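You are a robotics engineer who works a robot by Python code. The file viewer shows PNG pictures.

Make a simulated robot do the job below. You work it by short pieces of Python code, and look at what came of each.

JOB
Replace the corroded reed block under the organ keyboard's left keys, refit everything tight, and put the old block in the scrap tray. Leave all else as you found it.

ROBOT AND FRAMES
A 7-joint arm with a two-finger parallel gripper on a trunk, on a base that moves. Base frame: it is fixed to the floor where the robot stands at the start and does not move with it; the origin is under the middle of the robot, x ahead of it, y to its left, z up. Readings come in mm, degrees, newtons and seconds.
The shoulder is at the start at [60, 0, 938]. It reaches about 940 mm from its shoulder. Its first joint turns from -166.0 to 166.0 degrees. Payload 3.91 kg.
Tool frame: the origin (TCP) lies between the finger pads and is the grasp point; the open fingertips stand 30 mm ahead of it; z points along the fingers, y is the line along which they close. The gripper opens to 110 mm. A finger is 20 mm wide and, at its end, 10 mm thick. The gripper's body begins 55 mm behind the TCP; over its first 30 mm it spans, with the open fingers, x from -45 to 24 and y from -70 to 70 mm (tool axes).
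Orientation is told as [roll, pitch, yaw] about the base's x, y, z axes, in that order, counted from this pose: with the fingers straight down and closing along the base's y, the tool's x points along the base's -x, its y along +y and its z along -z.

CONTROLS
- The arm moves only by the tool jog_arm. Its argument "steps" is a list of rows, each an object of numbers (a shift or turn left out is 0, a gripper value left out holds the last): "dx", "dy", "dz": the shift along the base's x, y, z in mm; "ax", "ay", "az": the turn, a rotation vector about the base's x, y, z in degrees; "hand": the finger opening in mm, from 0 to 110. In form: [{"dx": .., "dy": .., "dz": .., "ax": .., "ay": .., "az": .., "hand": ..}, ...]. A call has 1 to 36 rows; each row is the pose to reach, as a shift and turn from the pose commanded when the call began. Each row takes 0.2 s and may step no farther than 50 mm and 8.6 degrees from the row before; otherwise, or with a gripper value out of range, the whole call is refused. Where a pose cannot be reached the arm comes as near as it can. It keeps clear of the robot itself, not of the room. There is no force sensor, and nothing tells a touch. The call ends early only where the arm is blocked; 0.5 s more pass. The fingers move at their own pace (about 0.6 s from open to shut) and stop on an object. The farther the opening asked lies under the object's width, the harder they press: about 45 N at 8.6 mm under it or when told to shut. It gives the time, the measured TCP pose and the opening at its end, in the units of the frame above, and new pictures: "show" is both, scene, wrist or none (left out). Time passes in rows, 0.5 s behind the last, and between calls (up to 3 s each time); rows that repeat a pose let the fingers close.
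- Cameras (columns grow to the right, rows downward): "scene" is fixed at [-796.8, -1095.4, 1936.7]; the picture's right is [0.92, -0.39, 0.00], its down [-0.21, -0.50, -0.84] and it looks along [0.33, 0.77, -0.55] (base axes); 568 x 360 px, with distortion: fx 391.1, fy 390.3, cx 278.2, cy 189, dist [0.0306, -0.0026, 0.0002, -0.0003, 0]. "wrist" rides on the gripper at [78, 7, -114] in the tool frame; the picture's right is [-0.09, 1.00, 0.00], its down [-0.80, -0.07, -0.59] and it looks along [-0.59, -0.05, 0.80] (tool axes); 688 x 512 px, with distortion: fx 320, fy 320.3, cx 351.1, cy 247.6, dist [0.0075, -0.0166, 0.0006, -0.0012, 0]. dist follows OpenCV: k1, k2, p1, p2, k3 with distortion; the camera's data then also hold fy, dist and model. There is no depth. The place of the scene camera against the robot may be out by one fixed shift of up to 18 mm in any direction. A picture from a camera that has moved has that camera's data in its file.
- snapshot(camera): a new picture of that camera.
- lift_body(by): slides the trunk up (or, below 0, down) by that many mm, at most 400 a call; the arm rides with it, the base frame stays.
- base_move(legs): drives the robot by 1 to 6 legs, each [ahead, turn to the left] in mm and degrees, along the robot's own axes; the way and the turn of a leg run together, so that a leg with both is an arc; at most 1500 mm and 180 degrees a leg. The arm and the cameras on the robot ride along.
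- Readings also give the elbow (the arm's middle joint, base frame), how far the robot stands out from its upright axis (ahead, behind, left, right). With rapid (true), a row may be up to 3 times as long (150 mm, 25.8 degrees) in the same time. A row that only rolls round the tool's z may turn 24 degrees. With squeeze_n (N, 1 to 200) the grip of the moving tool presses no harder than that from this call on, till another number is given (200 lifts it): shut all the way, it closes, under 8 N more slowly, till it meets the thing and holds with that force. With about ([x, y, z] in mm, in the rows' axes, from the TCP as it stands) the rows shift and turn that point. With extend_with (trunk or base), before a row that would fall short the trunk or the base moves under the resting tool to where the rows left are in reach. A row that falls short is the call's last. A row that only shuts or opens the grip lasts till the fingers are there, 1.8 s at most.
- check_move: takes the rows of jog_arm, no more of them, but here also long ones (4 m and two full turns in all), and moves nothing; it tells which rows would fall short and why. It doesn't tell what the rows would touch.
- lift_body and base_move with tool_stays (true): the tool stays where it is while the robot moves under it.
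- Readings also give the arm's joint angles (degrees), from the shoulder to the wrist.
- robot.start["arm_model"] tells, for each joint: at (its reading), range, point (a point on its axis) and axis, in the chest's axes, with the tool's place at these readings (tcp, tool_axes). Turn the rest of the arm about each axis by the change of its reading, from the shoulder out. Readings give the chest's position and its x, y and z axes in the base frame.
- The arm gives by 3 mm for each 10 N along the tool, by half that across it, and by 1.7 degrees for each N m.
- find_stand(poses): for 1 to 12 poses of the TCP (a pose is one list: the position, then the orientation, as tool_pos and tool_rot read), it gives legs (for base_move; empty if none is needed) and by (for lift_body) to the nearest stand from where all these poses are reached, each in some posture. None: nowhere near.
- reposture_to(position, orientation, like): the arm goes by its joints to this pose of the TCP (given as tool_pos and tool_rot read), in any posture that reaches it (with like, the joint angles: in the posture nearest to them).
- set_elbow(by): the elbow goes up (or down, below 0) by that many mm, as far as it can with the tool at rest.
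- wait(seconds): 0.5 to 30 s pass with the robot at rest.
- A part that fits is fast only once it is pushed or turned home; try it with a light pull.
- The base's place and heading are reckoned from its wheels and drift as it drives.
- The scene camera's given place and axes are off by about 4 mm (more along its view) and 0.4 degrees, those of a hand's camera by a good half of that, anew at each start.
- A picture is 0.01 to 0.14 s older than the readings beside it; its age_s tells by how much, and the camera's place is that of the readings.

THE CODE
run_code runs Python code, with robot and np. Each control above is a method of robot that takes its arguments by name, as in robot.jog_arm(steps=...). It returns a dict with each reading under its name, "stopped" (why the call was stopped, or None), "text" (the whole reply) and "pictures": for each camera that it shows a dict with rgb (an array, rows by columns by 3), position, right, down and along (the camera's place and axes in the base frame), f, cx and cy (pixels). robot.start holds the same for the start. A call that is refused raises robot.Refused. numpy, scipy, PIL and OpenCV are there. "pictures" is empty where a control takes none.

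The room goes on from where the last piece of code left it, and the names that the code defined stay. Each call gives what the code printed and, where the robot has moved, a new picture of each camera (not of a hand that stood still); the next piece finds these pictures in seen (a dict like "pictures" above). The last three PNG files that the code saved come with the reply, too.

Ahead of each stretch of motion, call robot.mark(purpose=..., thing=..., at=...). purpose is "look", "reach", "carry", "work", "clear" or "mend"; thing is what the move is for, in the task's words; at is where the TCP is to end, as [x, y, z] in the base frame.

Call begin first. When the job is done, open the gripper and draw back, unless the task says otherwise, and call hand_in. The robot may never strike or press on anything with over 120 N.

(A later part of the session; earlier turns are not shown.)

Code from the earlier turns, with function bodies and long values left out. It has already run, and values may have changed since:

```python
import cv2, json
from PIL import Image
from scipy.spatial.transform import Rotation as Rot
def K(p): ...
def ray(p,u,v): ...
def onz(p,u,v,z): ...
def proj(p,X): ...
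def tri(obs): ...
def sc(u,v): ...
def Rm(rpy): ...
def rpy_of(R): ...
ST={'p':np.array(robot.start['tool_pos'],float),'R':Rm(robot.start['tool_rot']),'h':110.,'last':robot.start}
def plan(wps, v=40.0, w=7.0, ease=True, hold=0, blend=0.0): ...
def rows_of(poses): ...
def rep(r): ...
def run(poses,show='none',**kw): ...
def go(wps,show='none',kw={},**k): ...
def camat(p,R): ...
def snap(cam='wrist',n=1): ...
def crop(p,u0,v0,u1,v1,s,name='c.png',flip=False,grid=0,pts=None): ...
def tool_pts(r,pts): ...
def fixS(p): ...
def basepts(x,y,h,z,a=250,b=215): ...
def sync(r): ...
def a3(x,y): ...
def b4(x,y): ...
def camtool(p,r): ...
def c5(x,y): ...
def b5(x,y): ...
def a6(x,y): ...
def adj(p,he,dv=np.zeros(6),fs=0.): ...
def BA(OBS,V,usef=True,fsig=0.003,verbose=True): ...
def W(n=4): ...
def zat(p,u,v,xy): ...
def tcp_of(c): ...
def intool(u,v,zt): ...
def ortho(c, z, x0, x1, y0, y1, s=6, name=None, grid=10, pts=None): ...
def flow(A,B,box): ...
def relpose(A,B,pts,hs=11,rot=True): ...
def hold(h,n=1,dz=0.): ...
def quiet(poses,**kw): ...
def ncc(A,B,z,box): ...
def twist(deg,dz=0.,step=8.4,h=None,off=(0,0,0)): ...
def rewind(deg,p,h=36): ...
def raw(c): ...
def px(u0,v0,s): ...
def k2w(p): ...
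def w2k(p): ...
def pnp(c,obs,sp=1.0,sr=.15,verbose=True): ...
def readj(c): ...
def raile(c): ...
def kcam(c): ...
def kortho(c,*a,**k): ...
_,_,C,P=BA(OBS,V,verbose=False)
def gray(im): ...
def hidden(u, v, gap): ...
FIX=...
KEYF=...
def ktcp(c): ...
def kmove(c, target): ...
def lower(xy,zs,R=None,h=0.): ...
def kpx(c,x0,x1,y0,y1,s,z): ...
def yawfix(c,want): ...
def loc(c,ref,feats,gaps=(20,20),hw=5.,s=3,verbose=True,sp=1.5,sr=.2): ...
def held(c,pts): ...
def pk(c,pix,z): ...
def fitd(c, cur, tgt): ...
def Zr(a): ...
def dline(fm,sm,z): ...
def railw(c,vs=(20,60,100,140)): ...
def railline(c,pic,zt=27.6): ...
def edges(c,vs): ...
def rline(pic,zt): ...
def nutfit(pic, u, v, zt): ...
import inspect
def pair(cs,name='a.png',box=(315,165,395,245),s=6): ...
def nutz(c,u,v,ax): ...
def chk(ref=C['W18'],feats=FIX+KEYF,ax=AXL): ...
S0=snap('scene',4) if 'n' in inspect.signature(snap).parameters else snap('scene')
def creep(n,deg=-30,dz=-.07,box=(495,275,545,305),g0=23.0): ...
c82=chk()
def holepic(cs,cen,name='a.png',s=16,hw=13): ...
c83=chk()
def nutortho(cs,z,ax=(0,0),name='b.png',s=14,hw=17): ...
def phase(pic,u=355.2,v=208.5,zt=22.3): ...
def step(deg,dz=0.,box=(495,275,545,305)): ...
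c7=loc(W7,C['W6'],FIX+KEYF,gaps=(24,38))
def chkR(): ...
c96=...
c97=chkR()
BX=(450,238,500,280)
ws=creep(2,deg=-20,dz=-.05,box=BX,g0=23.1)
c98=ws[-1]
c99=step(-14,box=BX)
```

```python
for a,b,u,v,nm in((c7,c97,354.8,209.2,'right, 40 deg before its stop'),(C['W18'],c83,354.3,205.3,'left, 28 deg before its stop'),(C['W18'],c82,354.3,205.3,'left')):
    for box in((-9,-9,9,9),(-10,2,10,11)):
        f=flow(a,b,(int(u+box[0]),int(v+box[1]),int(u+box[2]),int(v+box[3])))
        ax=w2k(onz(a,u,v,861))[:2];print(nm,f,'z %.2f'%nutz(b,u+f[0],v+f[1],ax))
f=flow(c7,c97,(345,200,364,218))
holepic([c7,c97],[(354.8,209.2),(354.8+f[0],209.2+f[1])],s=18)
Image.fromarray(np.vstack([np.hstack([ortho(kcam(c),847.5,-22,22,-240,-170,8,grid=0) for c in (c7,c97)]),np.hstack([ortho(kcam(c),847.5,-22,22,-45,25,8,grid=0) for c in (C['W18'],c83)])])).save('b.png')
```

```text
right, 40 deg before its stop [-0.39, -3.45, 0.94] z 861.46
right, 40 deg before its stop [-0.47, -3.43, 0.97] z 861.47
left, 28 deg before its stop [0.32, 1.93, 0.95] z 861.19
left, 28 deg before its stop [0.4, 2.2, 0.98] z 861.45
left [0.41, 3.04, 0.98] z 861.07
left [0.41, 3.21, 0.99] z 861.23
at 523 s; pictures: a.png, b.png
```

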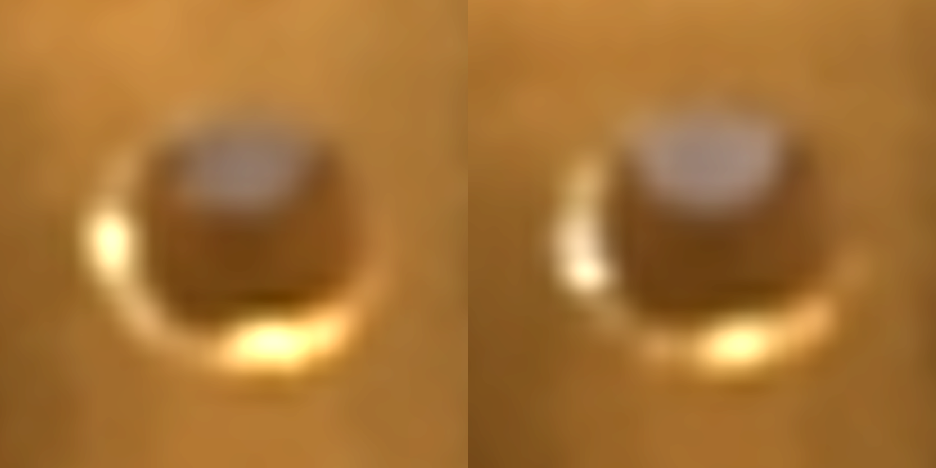

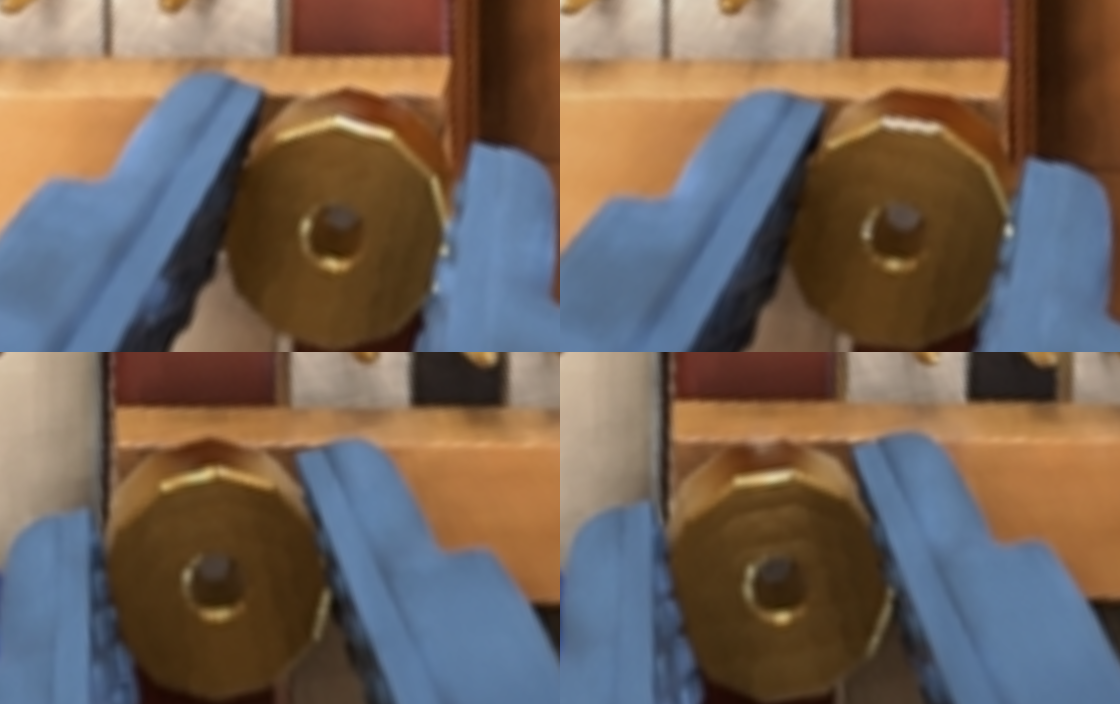

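```python
robot.mark(purpose='clear',thing='right thumb nut of the key rail',at=[390,-425,985])
p0=ST['p'].copy()
ps=[(p0,Rot.from_euler('z',1,degrees=True)*ST['R'],38.)]
quiet(ps)
ps=plan([(p0+[0,0,32],(0,0,113),40),((455,-495,945),(0,0,130),55),((390,-425,985),(0,0,175),70)],v=25,w=7,blend=.6)
print(robot.check_move(steps=rows_of(ps))['text'][:300])
r=run(ps)
W100=W();c100=loc(W100,C['W6'],FIX+KEYF,gaps=(70,38))
Image.fromarray(cv2.resize(W100['rgb'],None,fx=2,fy=2,interpolation=cv2.INTER_CUBIC)).save('a.png')
S2=snap('scene');crop(S2,390,130,568,345,5,'b.png')
```

```text
every row is in reach
{'stopped': None, 'time_s': 526.7, 'tool_pos': [390.7, -423.8, 987.4], 'tool_rot': [0.1, 0.3, 175.0], 'finger_gap': 69.7, 'joint angles': [-15.0, 19.6, -55.6, 130.0, 24.2, 41.5, 127.6], 'elbow': [252.9, -214.1, 1425.4]}
cmd [ 390. -425.  985.] [  0.   0. 175.]
n 3 of 7 too few
at 527 s; pictures: scene, wrist, a.png, b.png
```

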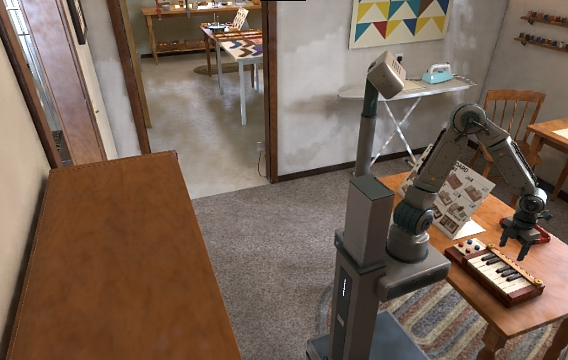

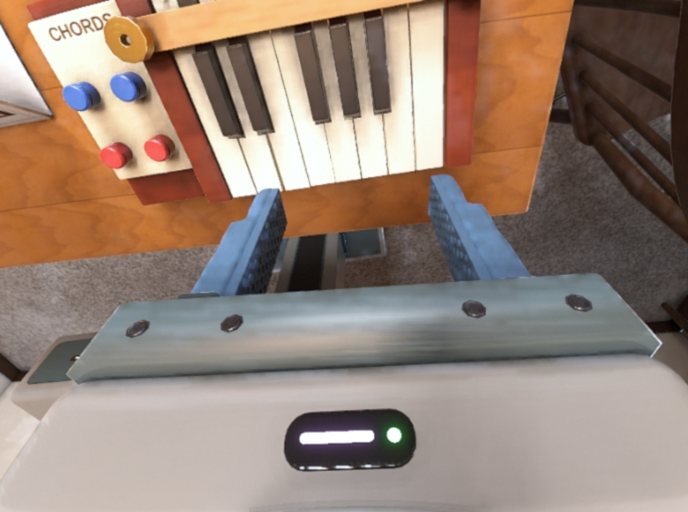

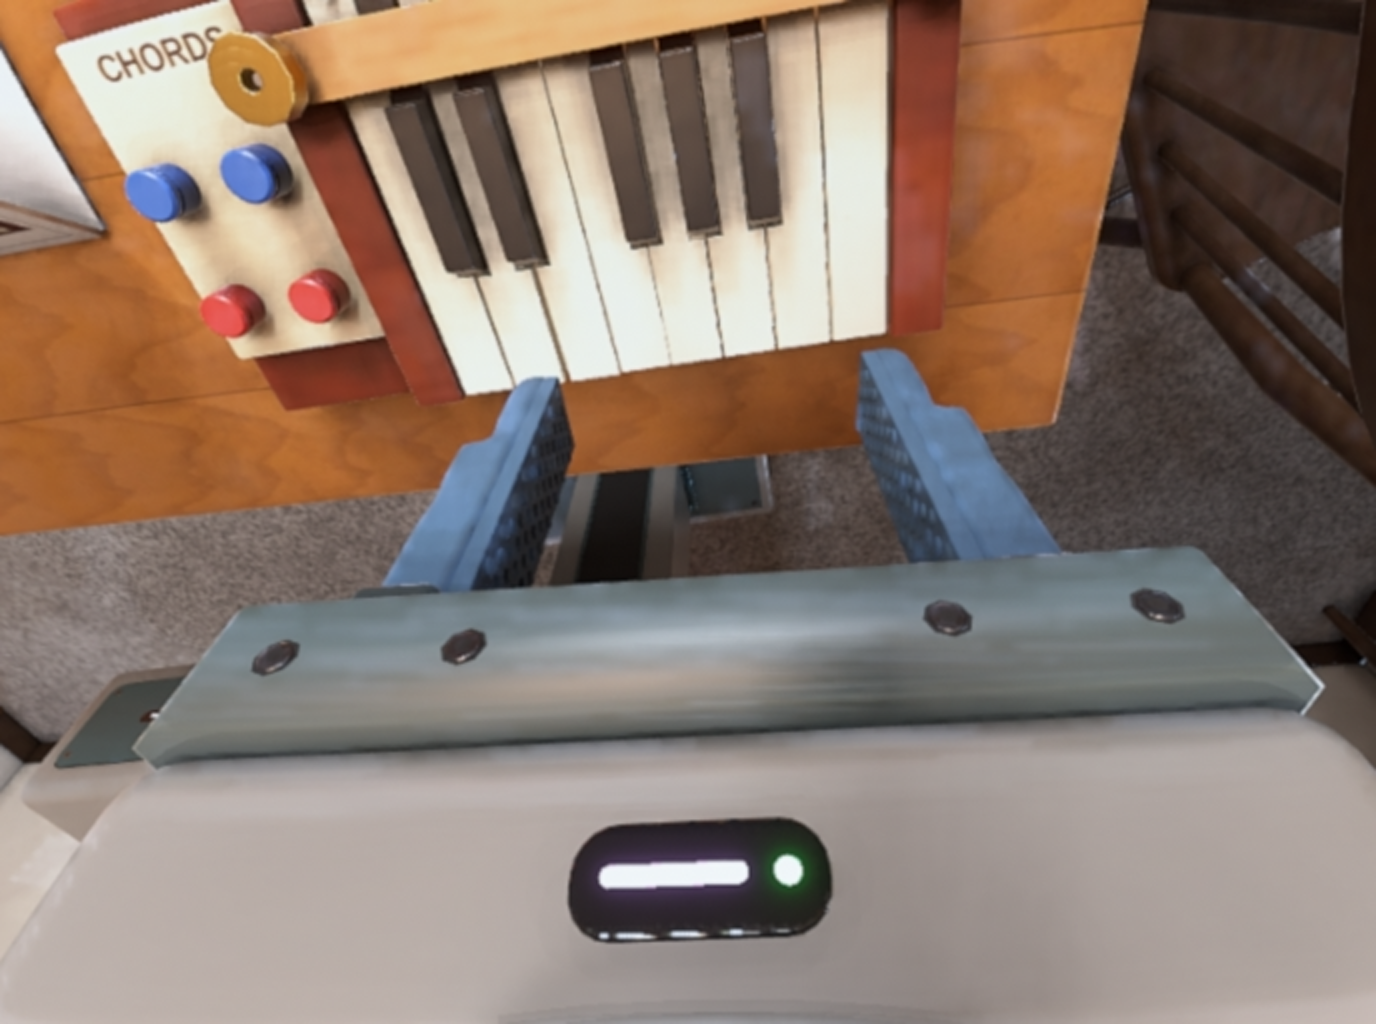

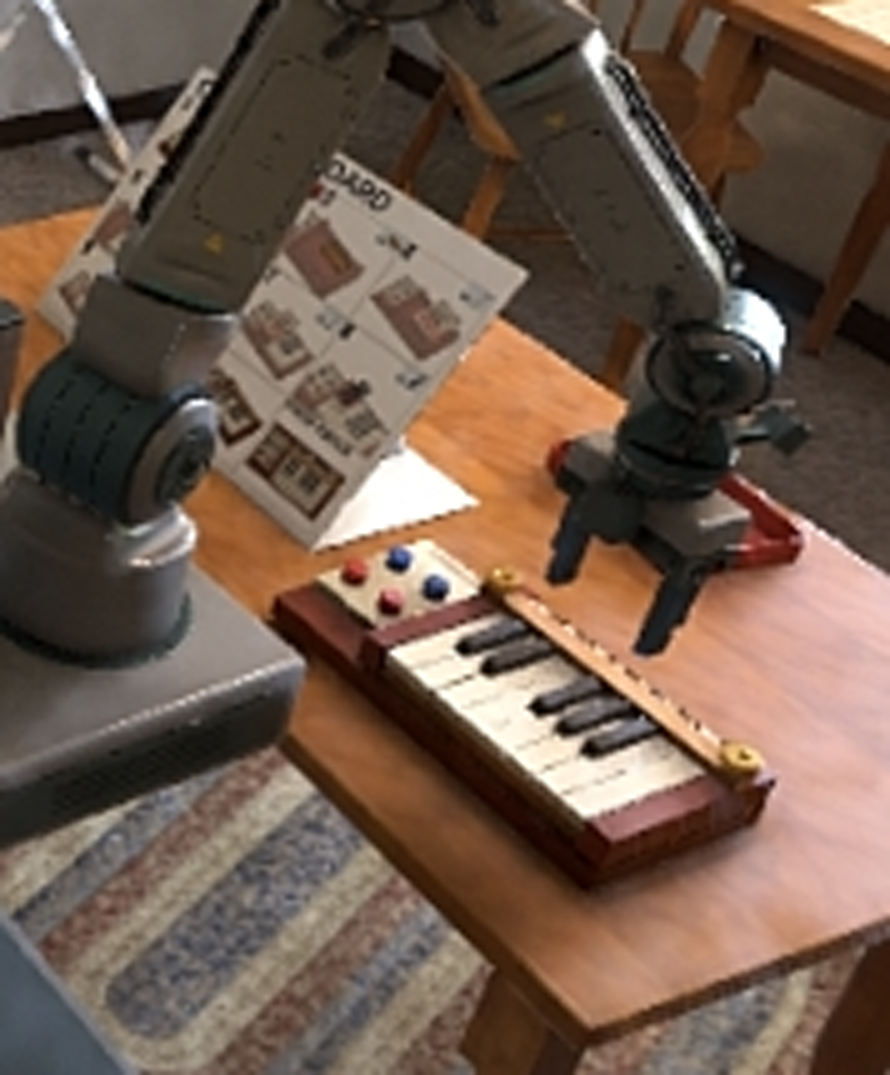

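```python
A=robot.start['pictures']['scene']
def cr(p,b=(390,130,568,345),s=3): return cv2.resize(p['rgb'][b[1]:b[3],b[0]:b[2]],None,fx=s,fy=s,interpolation=cv2.INTER_CUBIC)
Image.fromarray(np.hstack([cr(A),cr(S0),cr(S2)])).save('a.png')
for nm,b,P in(('keyboard',(470,255,535,305),S2),('card',(462,172,496,232),S2),('table corner',(490,315,540,345),S2),('tray',(500,214,550,244),S0)):
    print(nm,flow(A,P,b))
crop(c99,0,260,120,420,5,'b.png')
```

```text
keyboard [0.22, 0.01, 0.98]
card [-0.0, -0.01, 1.0]
table corner [0.25, -0.01, 0.98]
tray [0.4, 0.18, 0.5]
at 527 s; pictures: a.png, b.png
```

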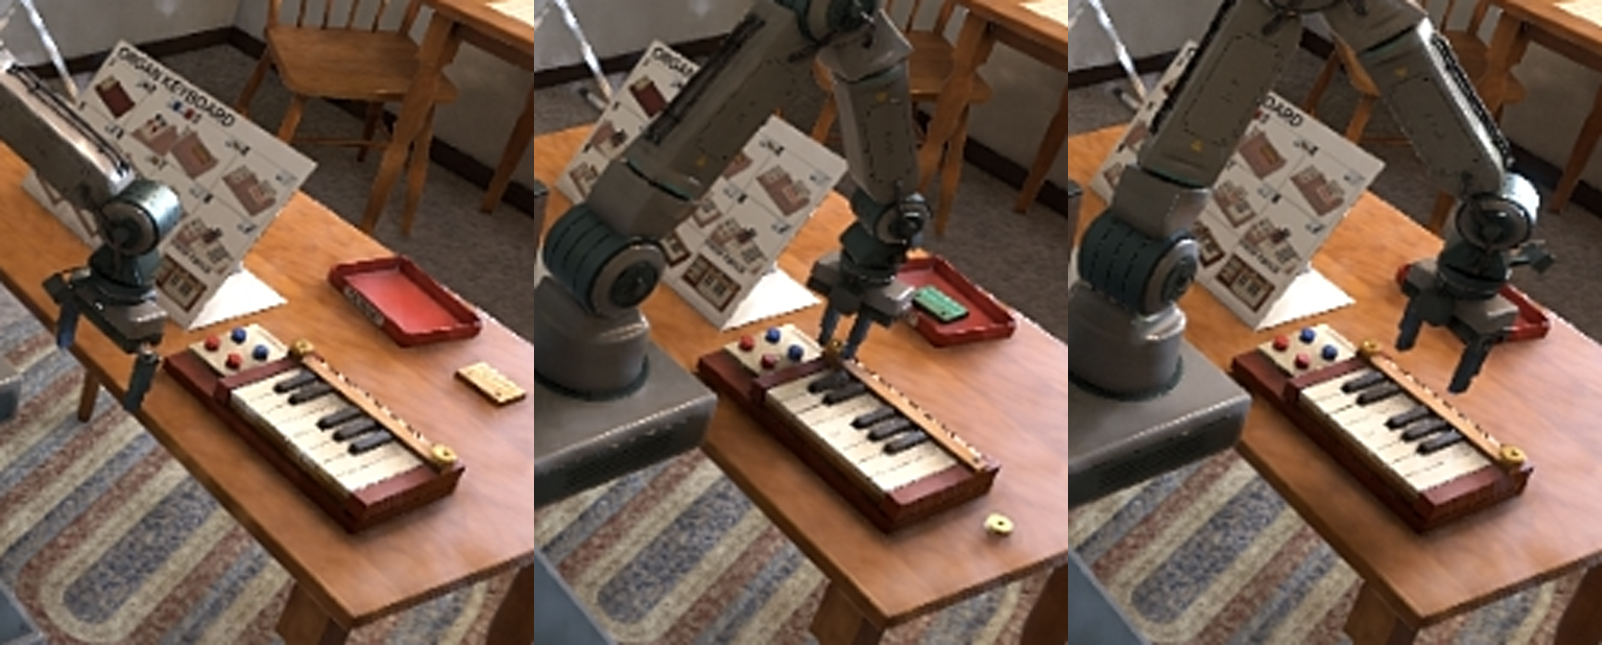

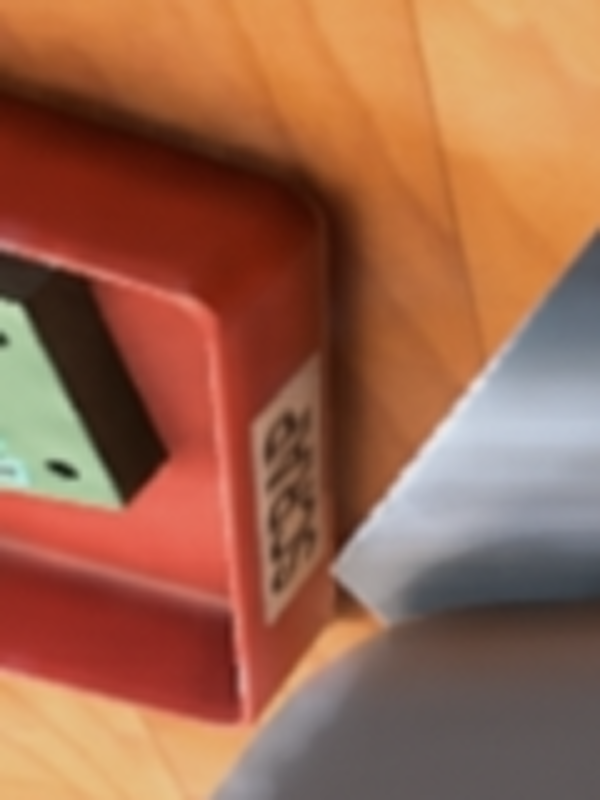

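```python
S3=snap('scene',6) if 'n' in inspect.signature(snap).parameters else snap('scene')
for nm,b in(('door frame',(255,140,285,190)),('dresser',(30,150,70,190)),('picture',(345,20,400,55)),('shelf wall',(520,10,565,55)),('other table',(525,115,565,145)),('rug',(440,300,480,350)),('keyboard L',(462,238,490,262)),('keyboard R',(505,275,548,310)),('table corner',(490,315,540,345)),('table right edge',(535,305,566,335)),('table front edge',(455,285,490,315)),('card top',(470,170,498,200)),('card foot',(450,222,488,240))):
    print(nm,flow(A,S3,b))
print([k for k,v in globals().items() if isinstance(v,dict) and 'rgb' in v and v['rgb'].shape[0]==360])
```

```text
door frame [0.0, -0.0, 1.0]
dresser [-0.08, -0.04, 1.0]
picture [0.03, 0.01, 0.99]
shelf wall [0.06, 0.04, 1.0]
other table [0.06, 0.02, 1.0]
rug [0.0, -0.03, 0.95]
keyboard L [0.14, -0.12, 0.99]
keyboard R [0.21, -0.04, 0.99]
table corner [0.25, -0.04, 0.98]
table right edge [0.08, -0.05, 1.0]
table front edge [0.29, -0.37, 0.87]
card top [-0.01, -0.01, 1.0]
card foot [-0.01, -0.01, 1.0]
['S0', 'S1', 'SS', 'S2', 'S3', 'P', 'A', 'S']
at 527 s; pictures: none, as the robot has not moved
```

```python
for n in ('SS','S','S0','S1','S3'):
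    P=globals()[n];print(n,[flow(A,P,b) for b in((490,315,540,345),(462,238,490,262),(470,170,498,200),(525,115,565,145))])
Image.fromarray(np.hstack([cr(globals()[n],s=2) for n in('SS','S')])).save('a.png')
```

```text
SS [[0.0, -0.03, 1.0], [0.04, -0.05, 0.99], [-0.01, -0.0, 1.0], [0.02, 0.02, 1.0]]
S [[-0.57, -0.07, 0.84], [0.16, -0.13, 0.97], [-0.64, -1.17, 0.83], [0.05, 0.01, 1.0]]
S0 [[0.04, -0.01, 1.0], [0.04, 0.11, 0.86], [-0.45, -0.1, 0.96], [0.05, 0.02, 1.0]]
S1 [[0.05, -0.03, 1.0], [0.0, 0.11, 0.88], [0.32, 0.25, 0.86], [0.06, 0.01, 1.0]]
S3 [[0.25, -0.04, 0.98], [0.14, -0.12, 0.99], [-0.01, -0.01, 1.0], [0.06, 0.02, 1.0]]
at 527 s; pictures: a.png
```

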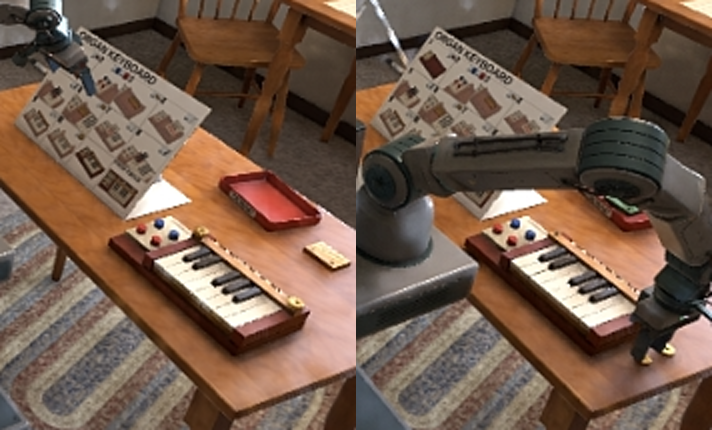

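Request:
hand_in()

```text
Handed in.
```

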